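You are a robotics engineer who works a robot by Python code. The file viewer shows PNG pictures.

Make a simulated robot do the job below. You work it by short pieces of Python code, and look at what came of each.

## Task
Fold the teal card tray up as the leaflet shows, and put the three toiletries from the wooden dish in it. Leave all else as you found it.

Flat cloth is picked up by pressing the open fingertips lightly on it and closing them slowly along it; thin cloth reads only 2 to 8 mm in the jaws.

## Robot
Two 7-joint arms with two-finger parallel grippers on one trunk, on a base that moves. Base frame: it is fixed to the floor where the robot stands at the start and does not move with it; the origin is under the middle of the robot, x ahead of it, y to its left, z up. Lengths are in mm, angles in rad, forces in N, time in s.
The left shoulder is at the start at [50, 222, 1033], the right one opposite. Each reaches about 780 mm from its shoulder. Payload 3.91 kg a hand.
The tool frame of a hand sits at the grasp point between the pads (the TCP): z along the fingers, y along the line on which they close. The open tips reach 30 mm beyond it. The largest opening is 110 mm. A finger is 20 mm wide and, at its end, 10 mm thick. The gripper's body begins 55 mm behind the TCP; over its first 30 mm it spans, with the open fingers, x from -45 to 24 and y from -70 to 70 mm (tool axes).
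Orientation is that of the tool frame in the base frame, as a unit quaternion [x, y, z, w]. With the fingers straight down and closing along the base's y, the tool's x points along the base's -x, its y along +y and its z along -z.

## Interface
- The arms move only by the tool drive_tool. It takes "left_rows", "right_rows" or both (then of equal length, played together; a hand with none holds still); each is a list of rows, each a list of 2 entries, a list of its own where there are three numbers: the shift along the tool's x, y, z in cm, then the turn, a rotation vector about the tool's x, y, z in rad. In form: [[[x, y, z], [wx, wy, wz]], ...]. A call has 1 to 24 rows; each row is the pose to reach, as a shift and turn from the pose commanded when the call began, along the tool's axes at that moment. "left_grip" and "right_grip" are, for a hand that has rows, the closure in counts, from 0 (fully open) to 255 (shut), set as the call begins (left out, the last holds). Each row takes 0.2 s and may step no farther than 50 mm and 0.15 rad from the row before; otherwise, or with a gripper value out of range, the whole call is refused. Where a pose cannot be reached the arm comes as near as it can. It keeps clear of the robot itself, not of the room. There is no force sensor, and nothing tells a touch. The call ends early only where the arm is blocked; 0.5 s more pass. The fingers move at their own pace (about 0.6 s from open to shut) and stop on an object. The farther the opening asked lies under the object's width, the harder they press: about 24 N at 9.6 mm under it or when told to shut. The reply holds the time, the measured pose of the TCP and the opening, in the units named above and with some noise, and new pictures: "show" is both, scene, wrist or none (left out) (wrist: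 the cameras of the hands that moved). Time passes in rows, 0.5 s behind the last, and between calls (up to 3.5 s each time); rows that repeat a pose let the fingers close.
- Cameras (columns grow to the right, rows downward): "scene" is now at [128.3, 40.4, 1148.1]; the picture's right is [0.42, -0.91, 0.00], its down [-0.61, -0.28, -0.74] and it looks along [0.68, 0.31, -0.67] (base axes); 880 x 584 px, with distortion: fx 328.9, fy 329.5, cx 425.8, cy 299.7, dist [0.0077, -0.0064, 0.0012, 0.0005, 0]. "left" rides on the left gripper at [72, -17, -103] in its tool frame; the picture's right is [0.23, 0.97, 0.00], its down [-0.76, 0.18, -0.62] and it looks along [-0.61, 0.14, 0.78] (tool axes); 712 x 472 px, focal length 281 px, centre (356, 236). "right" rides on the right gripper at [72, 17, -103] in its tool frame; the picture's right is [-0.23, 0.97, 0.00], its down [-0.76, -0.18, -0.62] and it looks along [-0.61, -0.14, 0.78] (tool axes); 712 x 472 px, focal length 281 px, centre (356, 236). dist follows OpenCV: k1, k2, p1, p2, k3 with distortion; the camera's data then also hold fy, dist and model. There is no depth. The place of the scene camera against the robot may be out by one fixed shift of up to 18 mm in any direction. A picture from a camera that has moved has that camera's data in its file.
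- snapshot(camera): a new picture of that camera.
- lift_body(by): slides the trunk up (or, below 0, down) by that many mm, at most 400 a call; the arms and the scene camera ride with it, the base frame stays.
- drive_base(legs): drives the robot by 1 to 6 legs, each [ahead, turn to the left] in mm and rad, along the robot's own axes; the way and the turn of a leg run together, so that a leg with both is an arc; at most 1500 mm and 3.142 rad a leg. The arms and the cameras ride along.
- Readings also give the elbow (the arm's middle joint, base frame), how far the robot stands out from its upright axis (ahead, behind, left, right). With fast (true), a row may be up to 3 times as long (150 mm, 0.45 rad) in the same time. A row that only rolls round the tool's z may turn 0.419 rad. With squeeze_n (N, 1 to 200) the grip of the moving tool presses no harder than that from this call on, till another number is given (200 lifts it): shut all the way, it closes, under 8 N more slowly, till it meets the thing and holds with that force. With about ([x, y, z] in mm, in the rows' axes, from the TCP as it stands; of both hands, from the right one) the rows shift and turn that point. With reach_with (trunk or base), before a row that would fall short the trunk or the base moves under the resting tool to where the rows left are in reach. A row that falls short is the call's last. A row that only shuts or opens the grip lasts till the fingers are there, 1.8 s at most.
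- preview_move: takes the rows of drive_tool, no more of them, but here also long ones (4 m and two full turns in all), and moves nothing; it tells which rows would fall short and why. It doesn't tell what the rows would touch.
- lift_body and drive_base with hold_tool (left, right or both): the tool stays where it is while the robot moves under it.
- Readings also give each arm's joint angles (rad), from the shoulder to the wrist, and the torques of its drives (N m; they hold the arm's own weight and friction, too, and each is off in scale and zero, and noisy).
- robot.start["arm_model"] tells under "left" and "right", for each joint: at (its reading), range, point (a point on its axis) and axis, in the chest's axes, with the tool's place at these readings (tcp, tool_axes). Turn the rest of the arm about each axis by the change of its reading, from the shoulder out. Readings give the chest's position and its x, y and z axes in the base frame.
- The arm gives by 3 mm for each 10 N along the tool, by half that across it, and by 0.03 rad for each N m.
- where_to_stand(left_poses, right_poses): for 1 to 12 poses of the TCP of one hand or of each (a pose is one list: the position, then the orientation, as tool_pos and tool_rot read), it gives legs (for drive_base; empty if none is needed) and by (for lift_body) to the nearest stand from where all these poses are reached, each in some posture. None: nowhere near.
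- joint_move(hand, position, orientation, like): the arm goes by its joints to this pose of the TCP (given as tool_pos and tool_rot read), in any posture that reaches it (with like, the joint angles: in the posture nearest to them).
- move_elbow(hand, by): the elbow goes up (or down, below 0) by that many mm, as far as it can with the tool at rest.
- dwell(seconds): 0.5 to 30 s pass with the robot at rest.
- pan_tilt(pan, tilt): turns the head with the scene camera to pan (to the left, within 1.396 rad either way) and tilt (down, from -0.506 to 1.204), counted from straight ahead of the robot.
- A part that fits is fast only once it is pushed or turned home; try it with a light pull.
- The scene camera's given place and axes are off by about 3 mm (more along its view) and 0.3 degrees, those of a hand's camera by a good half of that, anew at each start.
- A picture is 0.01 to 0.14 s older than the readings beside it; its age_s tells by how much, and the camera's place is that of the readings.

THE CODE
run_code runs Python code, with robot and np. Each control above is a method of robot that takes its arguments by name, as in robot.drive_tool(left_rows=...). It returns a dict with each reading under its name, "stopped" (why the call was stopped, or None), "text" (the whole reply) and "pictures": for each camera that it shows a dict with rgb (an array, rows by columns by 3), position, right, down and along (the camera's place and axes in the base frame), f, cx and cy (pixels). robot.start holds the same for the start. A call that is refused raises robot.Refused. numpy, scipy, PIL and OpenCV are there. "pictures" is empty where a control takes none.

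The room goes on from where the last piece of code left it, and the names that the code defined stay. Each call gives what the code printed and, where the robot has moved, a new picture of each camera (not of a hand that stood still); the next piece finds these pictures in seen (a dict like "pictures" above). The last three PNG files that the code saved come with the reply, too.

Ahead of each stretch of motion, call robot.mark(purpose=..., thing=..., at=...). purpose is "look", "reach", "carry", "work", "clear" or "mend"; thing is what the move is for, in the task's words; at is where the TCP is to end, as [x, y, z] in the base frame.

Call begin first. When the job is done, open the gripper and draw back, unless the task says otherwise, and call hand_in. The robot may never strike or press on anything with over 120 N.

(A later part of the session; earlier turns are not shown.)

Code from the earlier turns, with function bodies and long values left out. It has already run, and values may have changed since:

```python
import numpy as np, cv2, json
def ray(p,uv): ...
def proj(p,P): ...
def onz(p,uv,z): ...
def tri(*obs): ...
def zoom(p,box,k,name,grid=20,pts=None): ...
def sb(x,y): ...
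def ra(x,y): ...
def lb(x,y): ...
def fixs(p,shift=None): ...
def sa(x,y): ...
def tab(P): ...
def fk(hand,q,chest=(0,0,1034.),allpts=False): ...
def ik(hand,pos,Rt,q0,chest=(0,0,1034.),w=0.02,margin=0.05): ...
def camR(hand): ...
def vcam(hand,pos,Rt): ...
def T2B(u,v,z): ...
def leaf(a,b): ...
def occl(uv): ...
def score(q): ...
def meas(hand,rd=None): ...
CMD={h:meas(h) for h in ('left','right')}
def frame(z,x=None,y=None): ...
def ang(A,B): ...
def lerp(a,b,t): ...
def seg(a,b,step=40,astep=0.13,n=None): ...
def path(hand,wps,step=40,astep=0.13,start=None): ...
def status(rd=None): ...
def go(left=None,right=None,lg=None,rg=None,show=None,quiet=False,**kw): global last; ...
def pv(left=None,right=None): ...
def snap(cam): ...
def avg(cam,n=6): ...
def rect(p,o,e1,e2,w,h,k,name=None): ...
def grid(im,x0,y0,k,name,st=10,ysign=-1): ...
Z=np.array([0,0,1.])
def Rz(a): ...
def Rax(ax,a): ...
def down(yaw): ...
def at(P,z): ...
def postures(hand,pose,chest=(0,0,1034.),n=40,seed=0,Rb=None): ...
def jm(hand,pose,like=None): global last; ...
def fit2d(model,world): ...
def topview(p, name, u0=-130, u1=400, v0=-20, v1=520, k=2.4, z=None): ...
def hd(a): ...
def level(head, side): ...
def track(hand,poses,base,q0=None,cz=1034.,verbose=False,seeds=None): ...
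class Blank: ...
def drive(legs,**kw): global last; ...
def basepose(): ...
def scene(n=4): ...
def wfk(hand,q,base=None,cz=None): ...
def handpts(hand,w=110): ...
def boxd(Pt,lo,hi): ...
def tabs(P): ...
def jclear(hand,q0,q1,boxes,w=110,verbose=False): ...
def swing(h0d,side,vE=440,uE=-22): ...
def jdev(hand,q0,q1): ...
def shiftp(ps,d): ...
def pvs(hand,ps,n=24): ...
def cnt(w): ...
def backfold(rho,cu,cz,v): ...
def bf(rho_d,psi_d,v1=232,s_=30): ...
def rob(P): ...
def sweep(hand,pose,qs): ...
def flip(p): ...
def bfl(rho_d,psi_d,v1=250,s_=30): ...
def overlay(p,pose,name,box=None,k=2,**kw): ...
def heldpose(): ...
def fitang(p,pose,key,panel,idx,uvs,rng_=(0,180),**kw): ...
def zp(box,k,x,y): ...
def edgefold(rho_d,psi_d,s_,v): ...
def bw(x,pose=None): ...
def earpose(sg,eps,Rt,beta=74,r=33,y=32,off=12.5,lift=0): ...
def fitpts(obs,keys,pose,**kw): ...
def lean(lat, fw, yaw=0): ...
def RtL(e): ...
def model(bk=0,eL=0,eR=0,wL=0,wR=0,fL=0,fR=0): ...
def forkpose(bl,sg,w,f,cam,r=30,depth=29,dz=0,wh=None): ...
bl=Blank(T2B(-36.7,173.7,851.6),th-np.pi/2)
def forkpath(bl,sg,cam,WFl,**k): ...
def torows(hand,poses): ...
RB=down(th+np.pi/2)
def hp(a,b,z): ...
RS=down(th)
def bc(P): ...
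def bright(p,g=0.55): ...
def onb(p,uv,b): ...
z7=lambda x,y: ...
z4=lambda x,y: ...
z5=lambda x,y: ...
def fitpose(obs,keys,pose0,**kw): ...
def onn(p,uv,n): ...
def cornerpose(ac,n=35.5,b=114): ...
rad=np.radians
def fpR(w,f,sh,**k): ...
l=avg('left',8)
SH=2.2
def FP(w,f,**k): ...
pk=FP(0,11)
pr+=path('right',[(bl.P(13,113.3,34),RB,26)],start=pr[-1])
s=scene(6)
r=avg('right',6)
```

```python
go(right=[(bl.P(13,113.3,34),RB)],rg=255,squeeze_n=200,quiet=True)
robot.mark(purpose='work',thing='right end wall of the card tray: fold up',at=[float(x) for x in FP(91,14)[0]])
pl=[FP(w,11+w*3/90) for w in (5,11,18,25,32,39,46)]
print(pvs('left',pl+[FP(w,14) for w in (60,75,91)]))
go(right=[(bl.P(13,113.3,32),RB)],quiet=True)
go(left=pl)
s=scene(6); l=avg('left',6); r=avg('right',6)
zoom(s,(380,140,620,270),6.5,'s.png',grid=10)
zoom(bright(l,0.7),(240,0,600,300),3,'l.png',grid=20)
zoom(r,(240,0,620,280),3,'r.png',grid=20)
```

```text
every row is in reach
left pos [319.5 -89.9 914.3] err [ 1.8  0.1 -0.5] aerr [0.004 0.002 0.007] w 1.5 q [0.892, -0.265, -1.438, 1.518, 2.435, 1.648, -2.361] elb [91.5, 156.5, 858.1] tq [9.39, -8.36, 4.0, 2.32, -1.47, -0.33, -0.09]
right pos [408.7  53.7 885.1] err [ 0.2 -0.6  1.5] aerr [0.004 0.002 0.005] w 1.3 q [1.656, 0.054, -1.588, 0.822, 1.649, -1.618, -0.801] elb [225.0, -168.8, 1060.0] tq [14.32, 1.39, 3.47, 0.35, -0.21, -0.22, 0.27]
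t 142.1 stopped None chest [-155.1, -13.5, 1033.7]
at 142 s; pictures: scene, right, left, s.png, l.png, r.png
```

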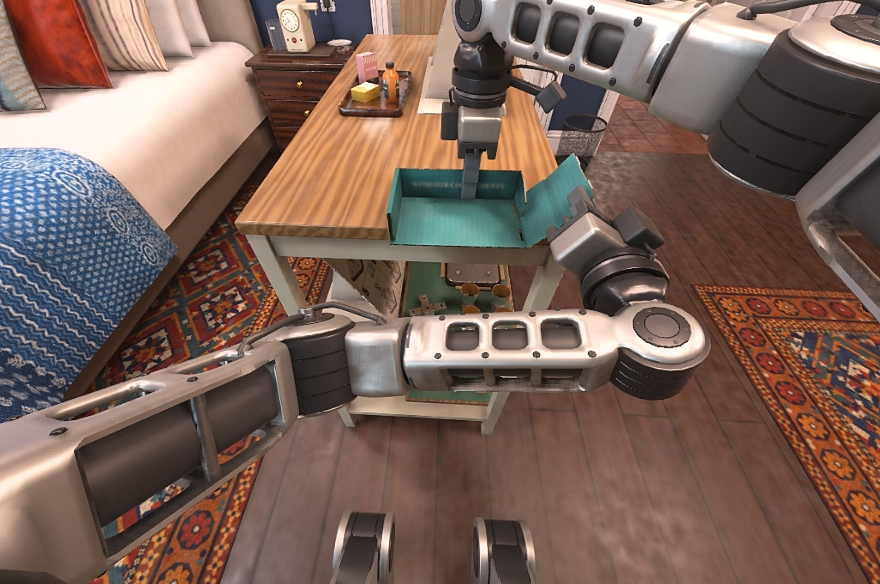

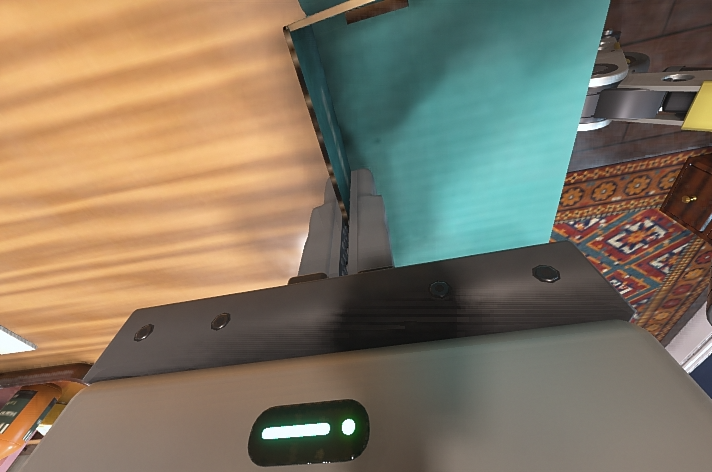

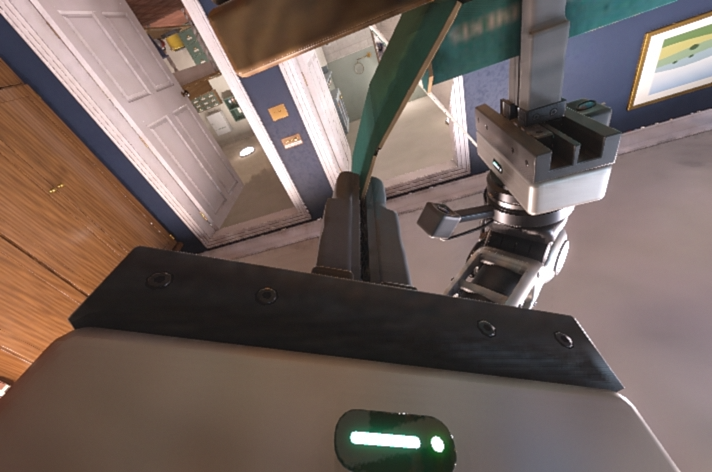

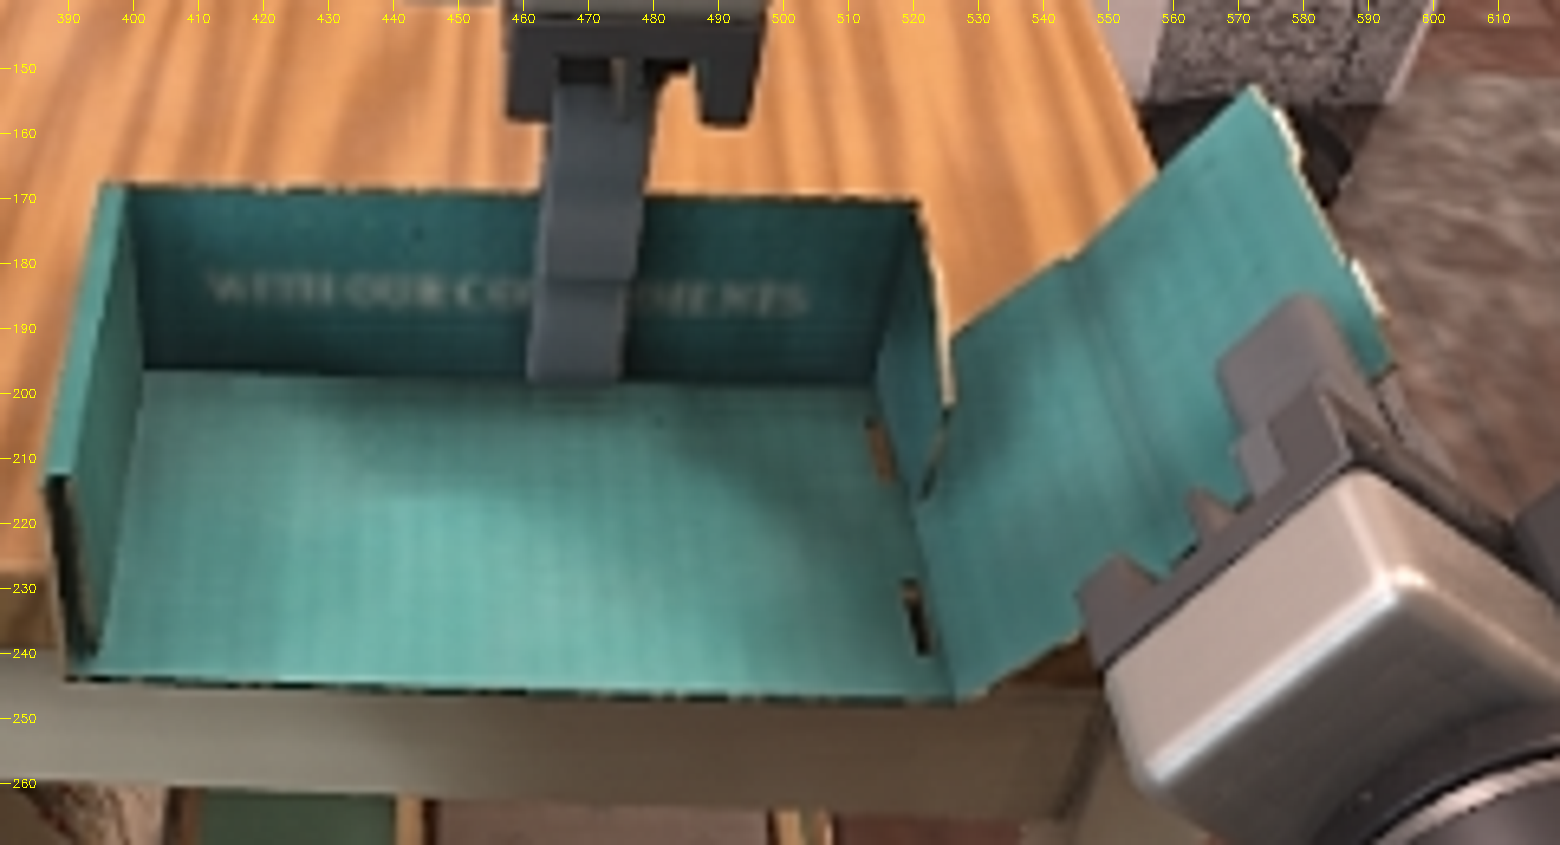

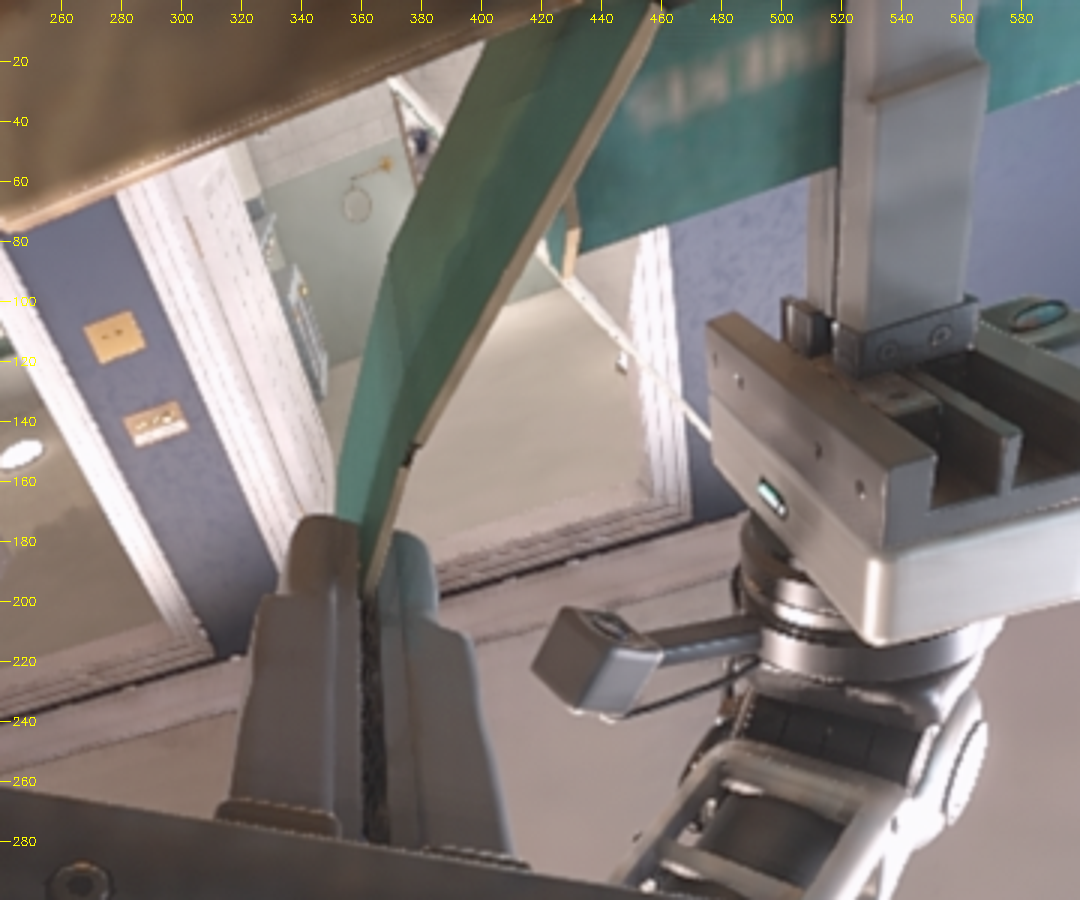

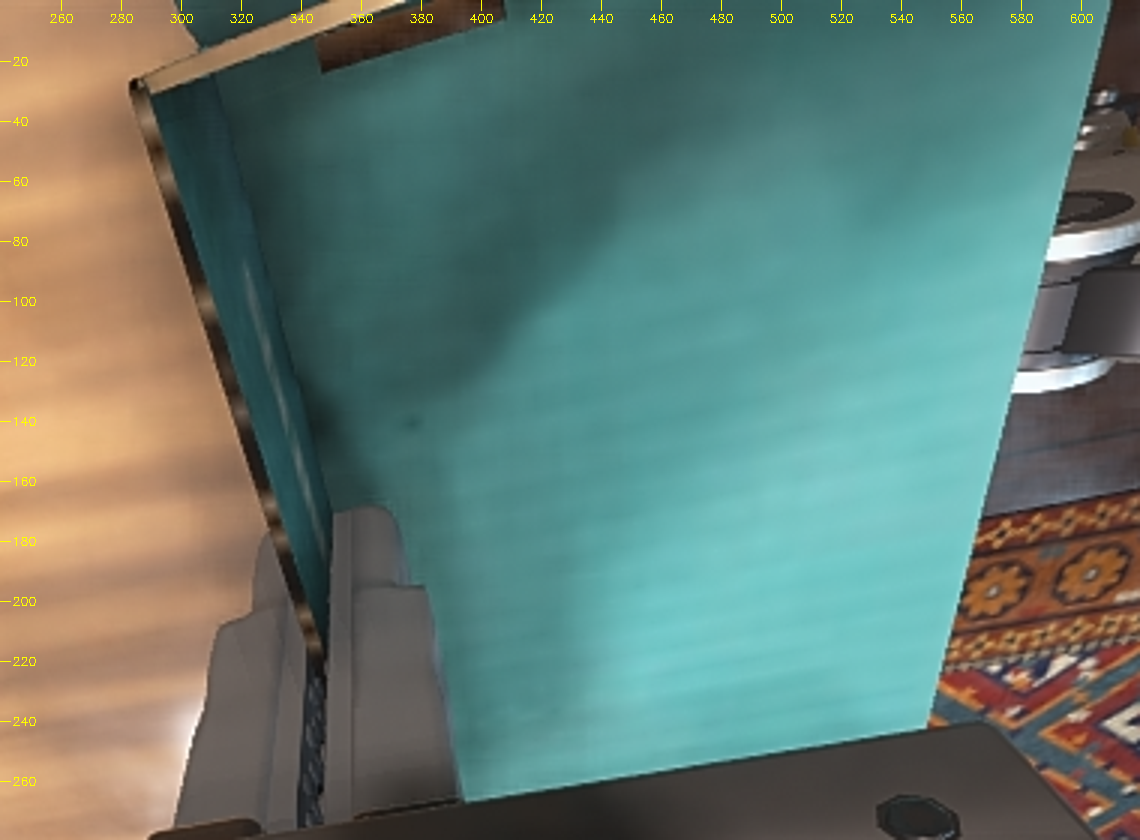

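```python
def FP2(w,f,push=0):
    p,R_=FP(w,f); t=rad(w+f); return (p+push*(bl.A*np.cos(t)+Z*np.sin(t)),R_)
pl=[FP(w,11+w*3/90) for w in (53.5,61,68.5,76,83.5)]+[FP(90,15.5)]
fs=np.linspace(15.5,146,17)[1:]
pl+=[FP2(90.5,f,push=max(0,(f-100)/46)*2.5) for f in fs]
print(len(pl),pvs('left',pl))
robot.mark(purpose='work',thing='right roll flap: roll over the ear',at=[float(x) for x in pl[-1][0]])
go(left=pl)
s=scene(6); l=avg('left',8); r=avg('right',6)
zoom(s,(380,140,620,270),6.5,'s.png',grid=10)
zoom(bright(l,0.7),(200,0,560,300),3,'l.png',grid=20)
zoom(r,(240,0,620,280),3,'r.png',grid=20)
```

```text
22 every row is in reach
Traceback (most recent call last):
  File "code106", line 8, in <module>
    go(left=pl)
    ~~^^^^^^^^^
  File "code10", line 49, in go
    last=robot.drive_tool(**a)
Refused: row 7 steps farther than a row can; nothing moved
at 142 s; pictures: scene
```

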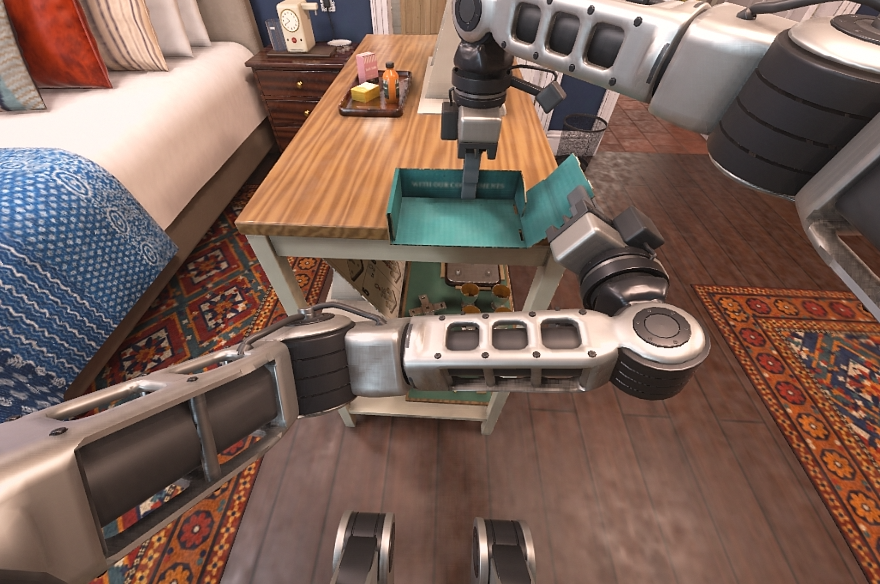

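```python
pl=[FP(w,11+w*3/90) for w in (53.5,61,68.5,76,83.5)]+[FP(90.5,15)]
fs=np.linspace(15,146,18)[1:]
pl+=[FP2(90.5,f,push=max(0,(f-100)/46)*2.5) for f in fs]
print(len(pl),max(ang(a[1],b[1]) for a,b in zip([CMD['left']]+pl,pl)))
go(left=pl)
s=scene(6); l=avg('left',8); r=avg('right',6)
zoom(s,(380,140,620,270),6.5,'s.png',grid=10)
zoom(bright(l,0.7),(200,0,560,300),3,'l.png',grid=20)
zoom(r,(240,0,620,280),3,'r.png',grid=20)
```

```text
23 0.14340788687220085
left pos [306.  -17.7 872.9] err [ 0.8 -0.6 -0.2] aerr [ 0.    -0.005  0.001] w 1.5 q [0.401, -0.117, -1.122, 1.747, 2.053, 1.274, 0.531] elb [-15.9, 186.5, 767.9] tq [5.59, -7.75, 1.54, 2.94, -0.44, -0.17, -0.04]
right pos [410.6  53.8 885.2] err [ 2.1 -0.5  1.6] aerr [ 0.004 -0.001  0.002] w 1.3 q [1.658, 0.059, -1.588, 0.829, 1.646, -1.614, -0.796] elb [225.1, -168.8, 1061.4] tq [13.57, 0.4, 3.54, -0.64, 0.16, -0.3, 0.2]
t 147.1 stopped None chest [-155.2, -13.6, 1033.3]
at 147 s; pictures: scene, left, s.png, l.png, r.png
```

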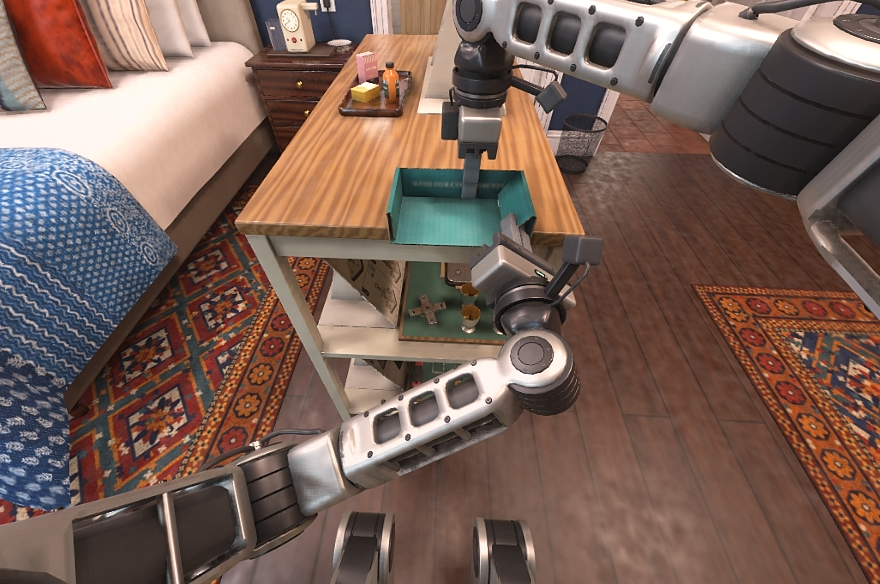

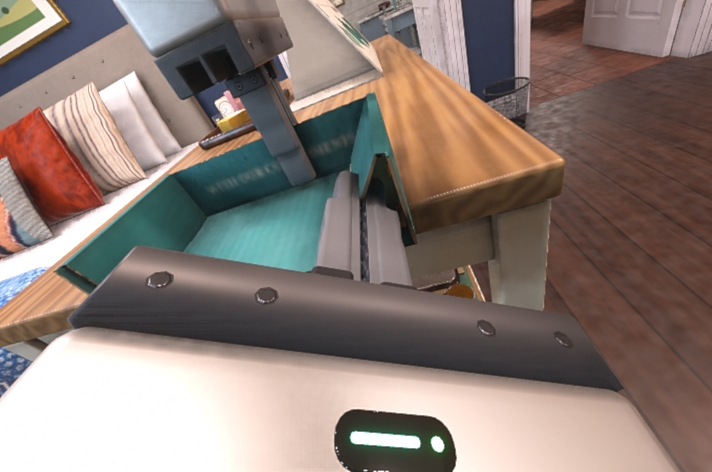

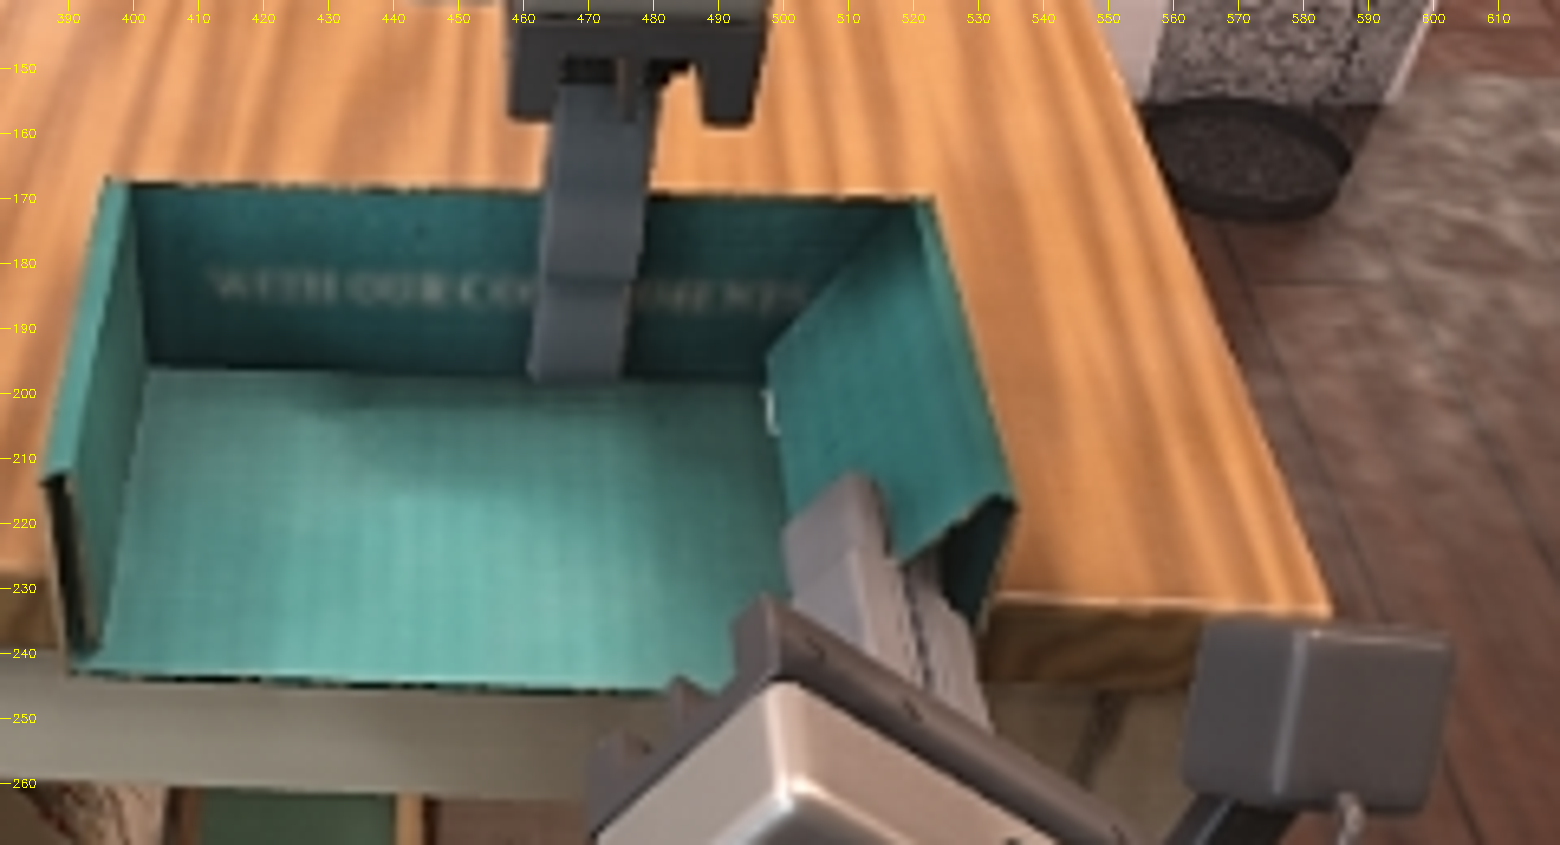

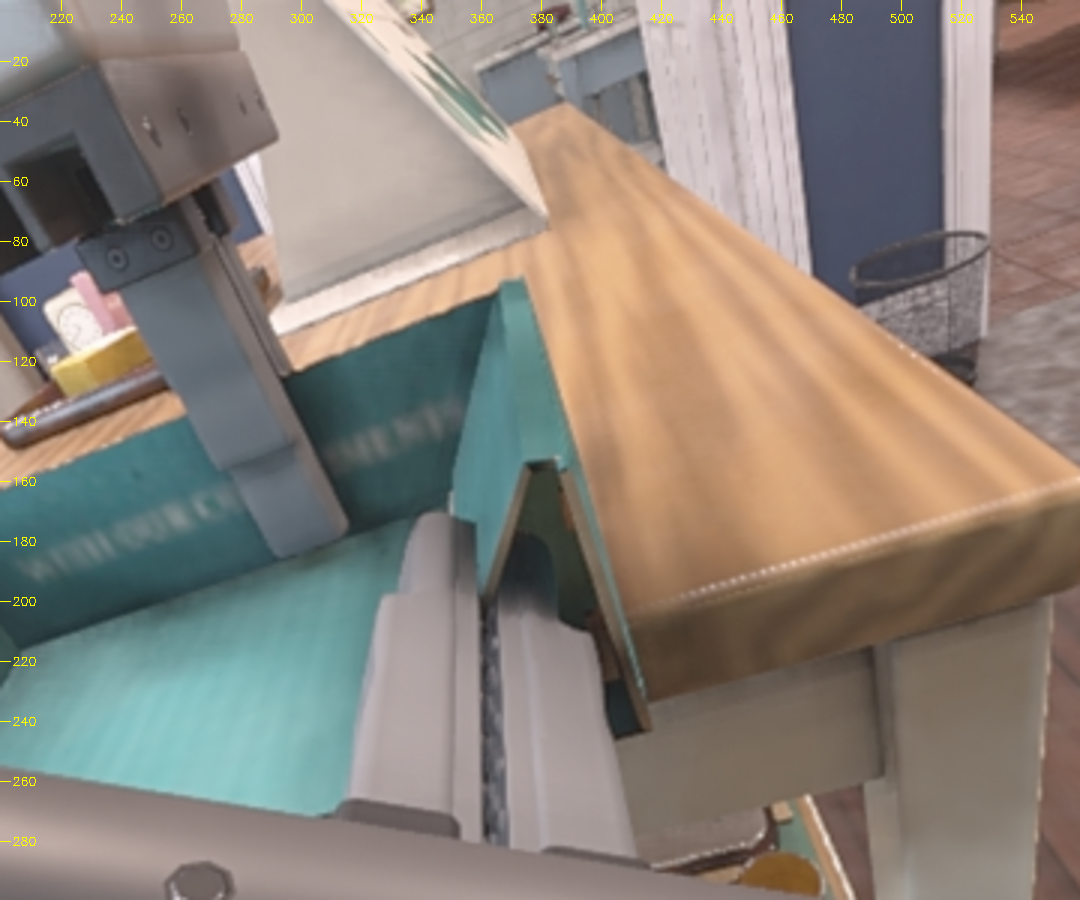

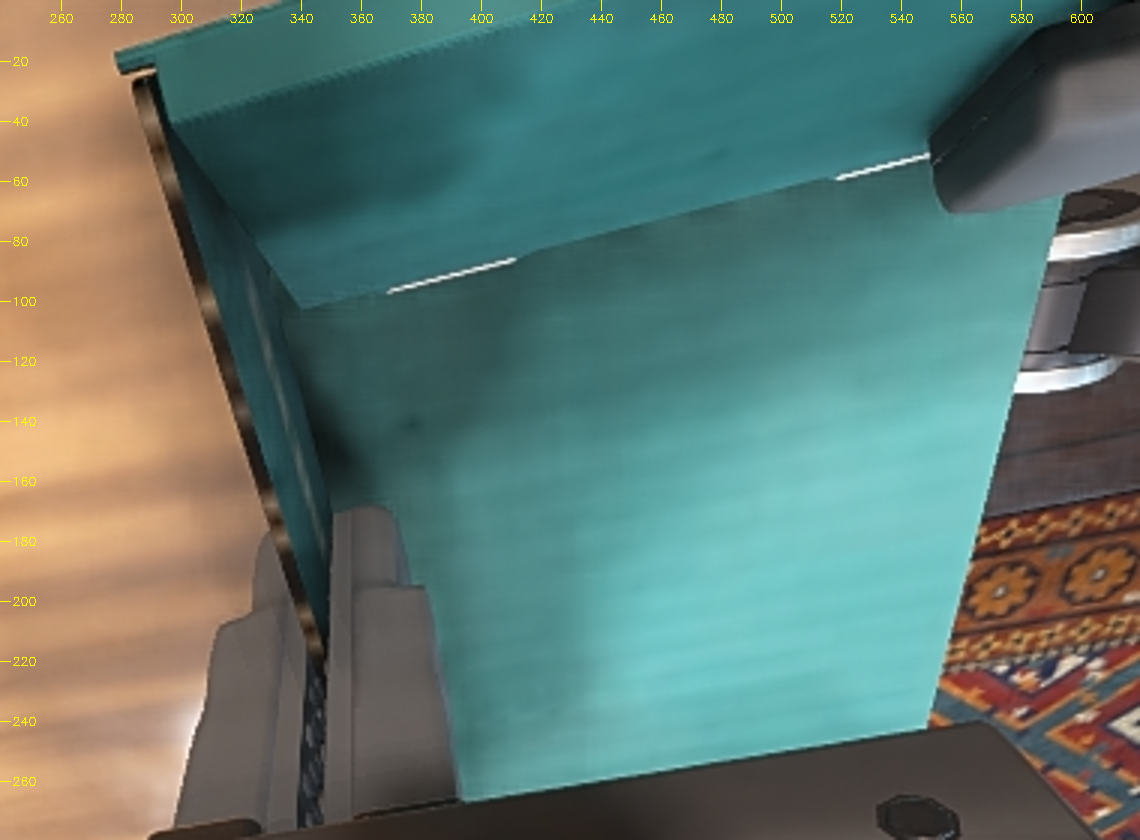

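```python
for nm,px,b in [('wallfoot',(415,242.5),2),('walltop',(386.5,156),2),('flaptop',(376,154.5),4)]:
    print(nm,onb(l,px,b).round(1))
print(onn(r,(390,91.5),8).round(1),onn(r,(535,55),8).round(1),onn(r,(281,20),47.3).round(1))
def rotz(R_,t): return Rz(t)@R_
P_=[(13,113.3,42),(13,113.3,66),(15,112,88),(24,104,95),(35,95,96),(46,85,96),(56,76,95),(64,68,93),(70,63,90),(74,60,86),(75,59,80),(75,59,74),(75,59,68)]
T_=[0,3,11,19,27,35,43,51,59,67,75,83,90]
pr=[(bl.P(*p),rotz(RB,-rad(t))) for p,t in zip(P_,T_)]
print(ang(pr[-1][1],RS),pvs('right',pr+[(bl.P(75,59,40),RS)]))
```

```text
wallfoot [89.   2.  -0.3]
walltop [88.5  2.  46.8]
flaptop [84.7  4.  48. ]
[57.5 91.3  8. ] [57.6 34.8  8. ] [ 88.8 117.8  47.3]
1.653471906424915e-16 every row is in reach
at 147 s; pictures: scene
```

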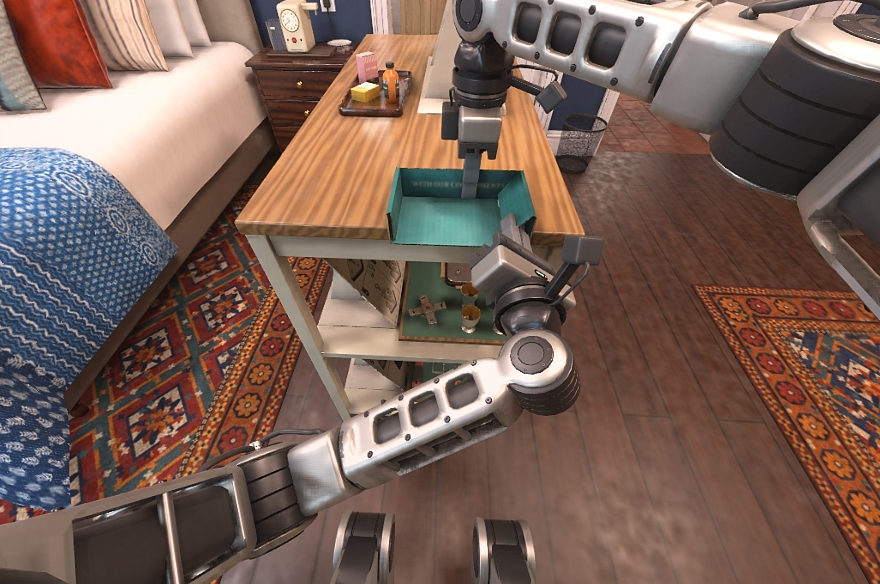

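```python
P_=[(13,113.3,42),(13,113.3,66),(15,112,88),(22,106,94),(31,98,95),(40,90,95),(49,82,94),(57,75,93),(64,69,92),(69,64,90),(73,61,88),(75,59,86),(75,59,84)]
pr=[(bl.P(*p),rotz(RB,-rad(t))) for p,t in zip(P_,T_)]
robot.mark(purpose='reach',thing='right end wall and roll flap, to close them',at=[float(x) for x in bl.P(75,59,42)])
go(right=pr,rg=cnt(44),squeeze_n=200)
s=scene(6); l=avg('left',8); r=avg('right',8)
zoom(s,(380,140,620,270),6.5,'s.png',grid=10)
zoom(bright(l,0.7),(280,60,480,280),4.5,'l.png',grid=10)
zoom(r,(200,0,560,300),3,'r.png',grid=20)
```

```text
left pos [306.1 -17.5 872.6] err [ 0.9 -0.4 -0.5] aerr [ 0.003 -0.004  0.001] w 1.5 q [0.401, -0.117, -1.122, 1.747, 2.053, 1.274, 0.527] elb [-15.9, 186.5, 767.9] tq [6.27, -8.47, 1.16, 3.34, -0.49, -0.21, -0.06]
right pos [365.1 -16.5 936. ] err [-0.3 -0.5  0.4] aerr [-0.002 -0.004 -0.001] w 44.4 q [1.77, 0.377, -1.576, 1.318, 1.73, -1.681, 0.955] elb [222.0, -264.4, 1091.2] tq [13.87, 1.22, 5.59, -0.62, 0.0, 0.02, 0.21]
t 150.3 stopped None chest [-155.1, -13.5, 1033.4]
at 150 s; pictures: scene, right, s.png, l.png, r.png
```

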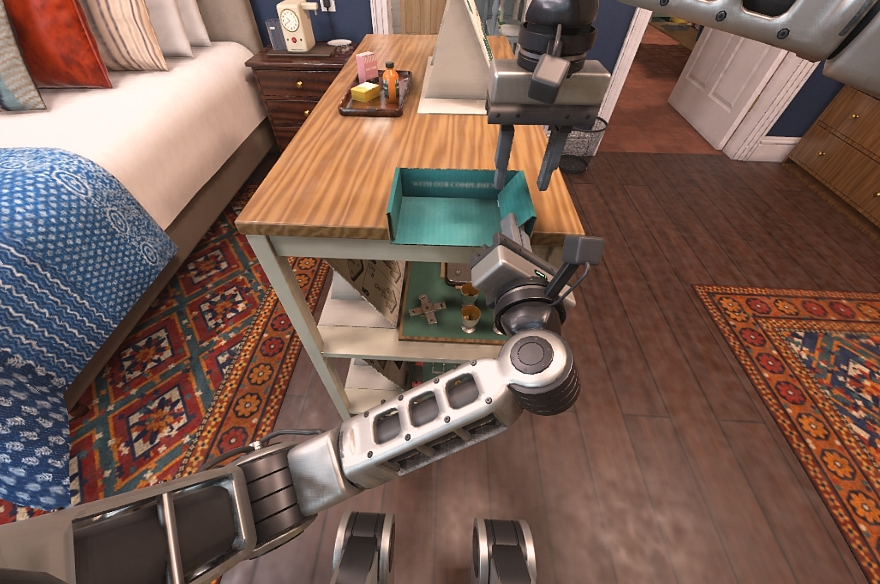

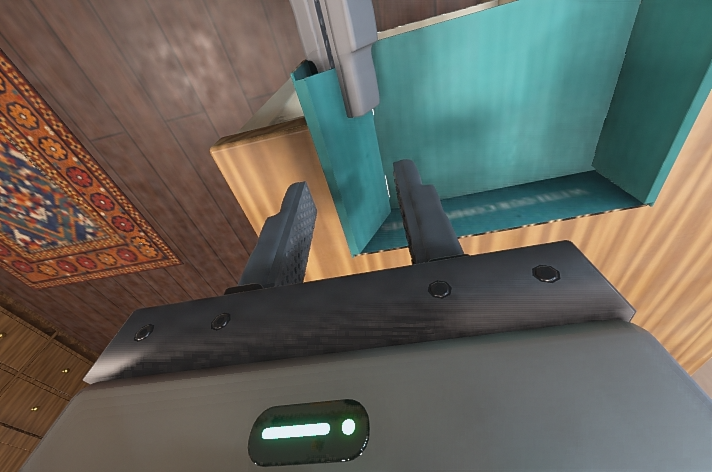

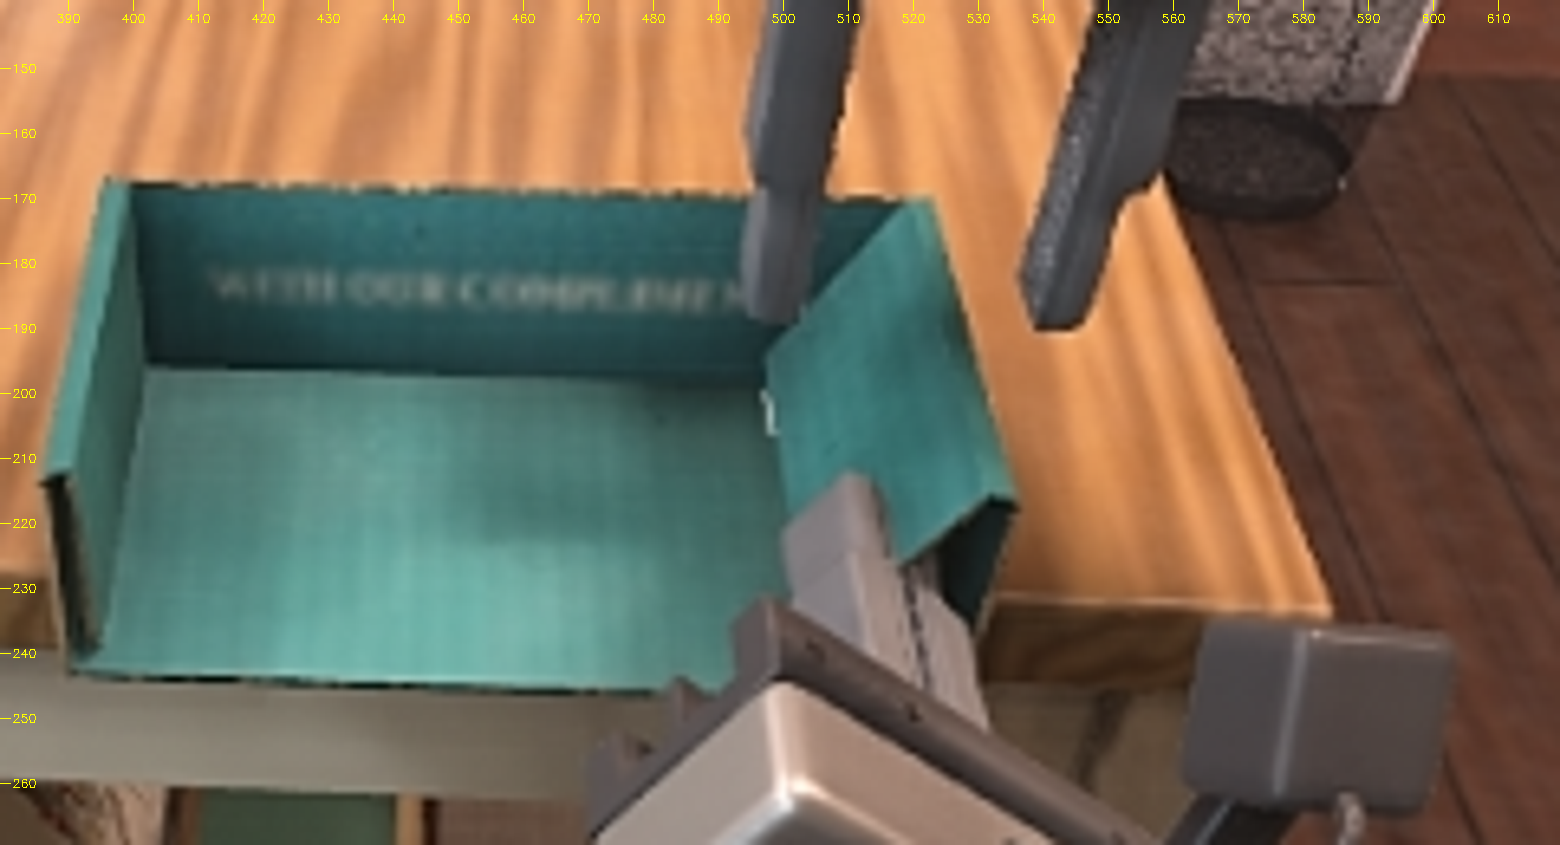

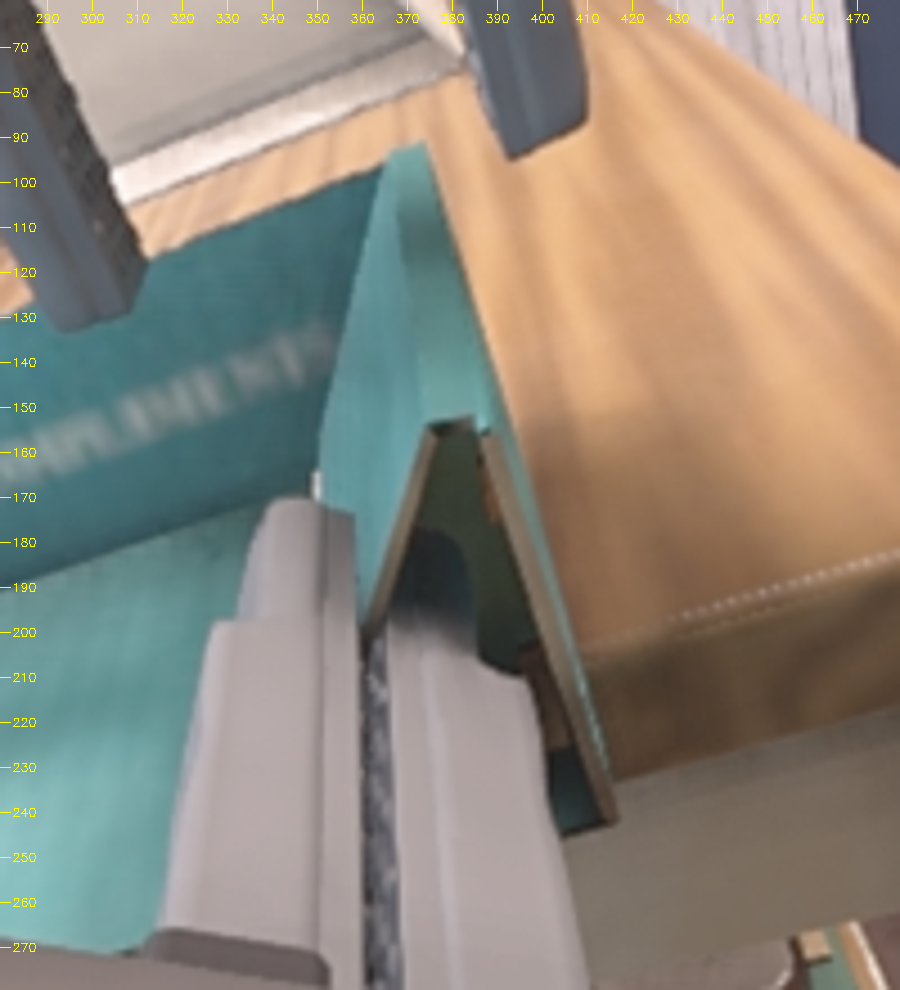

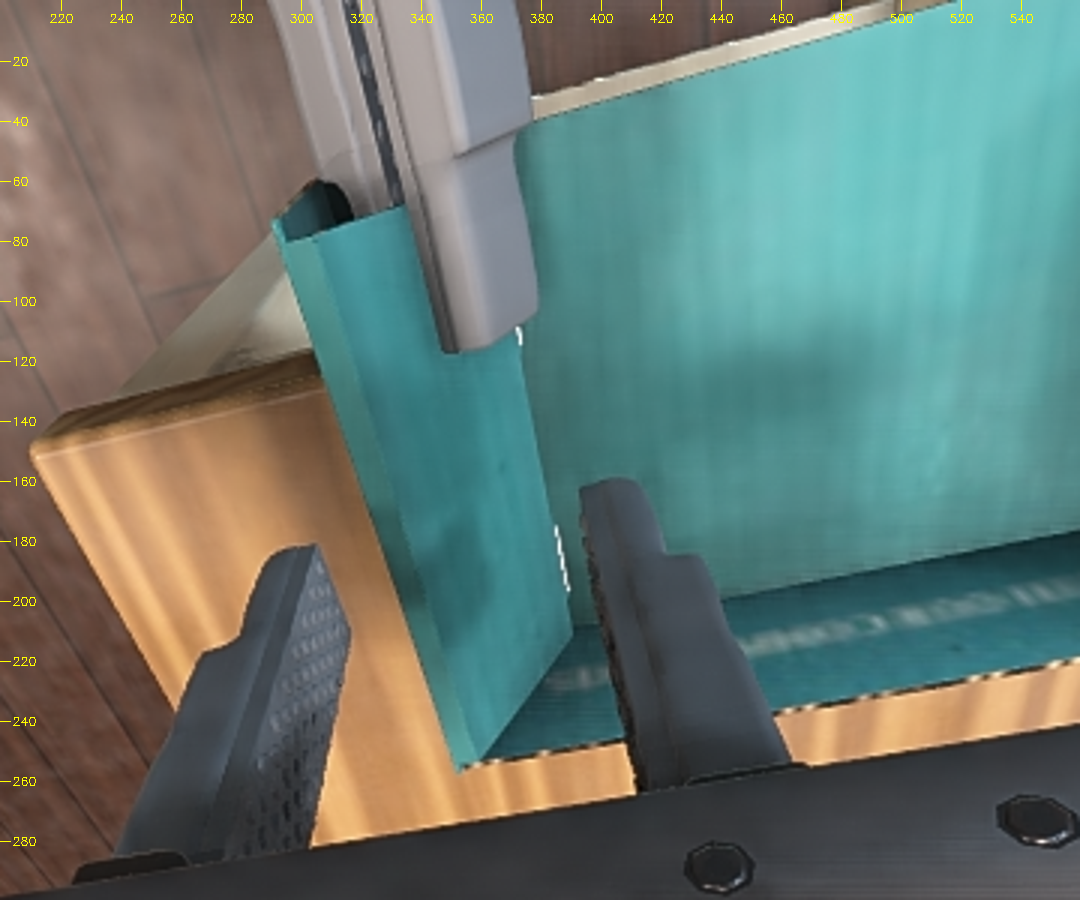

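```python
go(right=path('right',[(bl.P(75.1,59,44),RS,16)]),rg=cnt(36),quiet=True)
pL,RL=CMD['left']
robot.mark(purpose='clear',thing='right roll flap (left hand lets go)',at=[float(x) for x in pL-40*bl.B])
go(right=[CMD['right']],rg=cnt(28.3),quiet=True)
go(left=[(pL,RL),(pL-8*bl.B,RL),(pL-24*bl.B,RL),(pL-40*bl.B,RL)],lg=cnt(7.5))
s=scene(6); l=avg('left',8); r=avg('right',8)
zoom(s,(380,140,620,270),6.5,'s.png',grid=10)
zoom(bright(l,0.7),(280,40,480,260),4.5,'l.png',grid=10)
zoom(r,(200,0,560,300),3,'r.png',grid=20)
```

```text
left pos [268.  -25.4 872.9] err [ 2.2 -1.5 -0.2] aerr [ 0.002 -0.003 -0.006] w 7.8 q [0.361, -0.098, -1.213, 1.831, 2.011, 1.365, 0.517] elb [-29.6, 186.8, 762.6] tq [6.19, -9.4, 1.43, 3.66, -0.98, -0.48, -0.01]
right pos [363.8 -17.2 895.2] err [-1.6 -1.1 -0.4] aerr [-0.004  0.002 -0.001] w 28.4 q [1.709, 0.396, -1.613, 1.358, 1.691, -1.609, 0.969] elb [223.6, -268.0, 1072.2] tq [13.91, 0.92, 5.93, -0.67, 0.01, -0.06, 0.2]
t 153.7 stopped None chest [-155.7, -12.7, 1033.6]
at 154 s; pictures: scene, right, left, s.png, l.png, r.png
```

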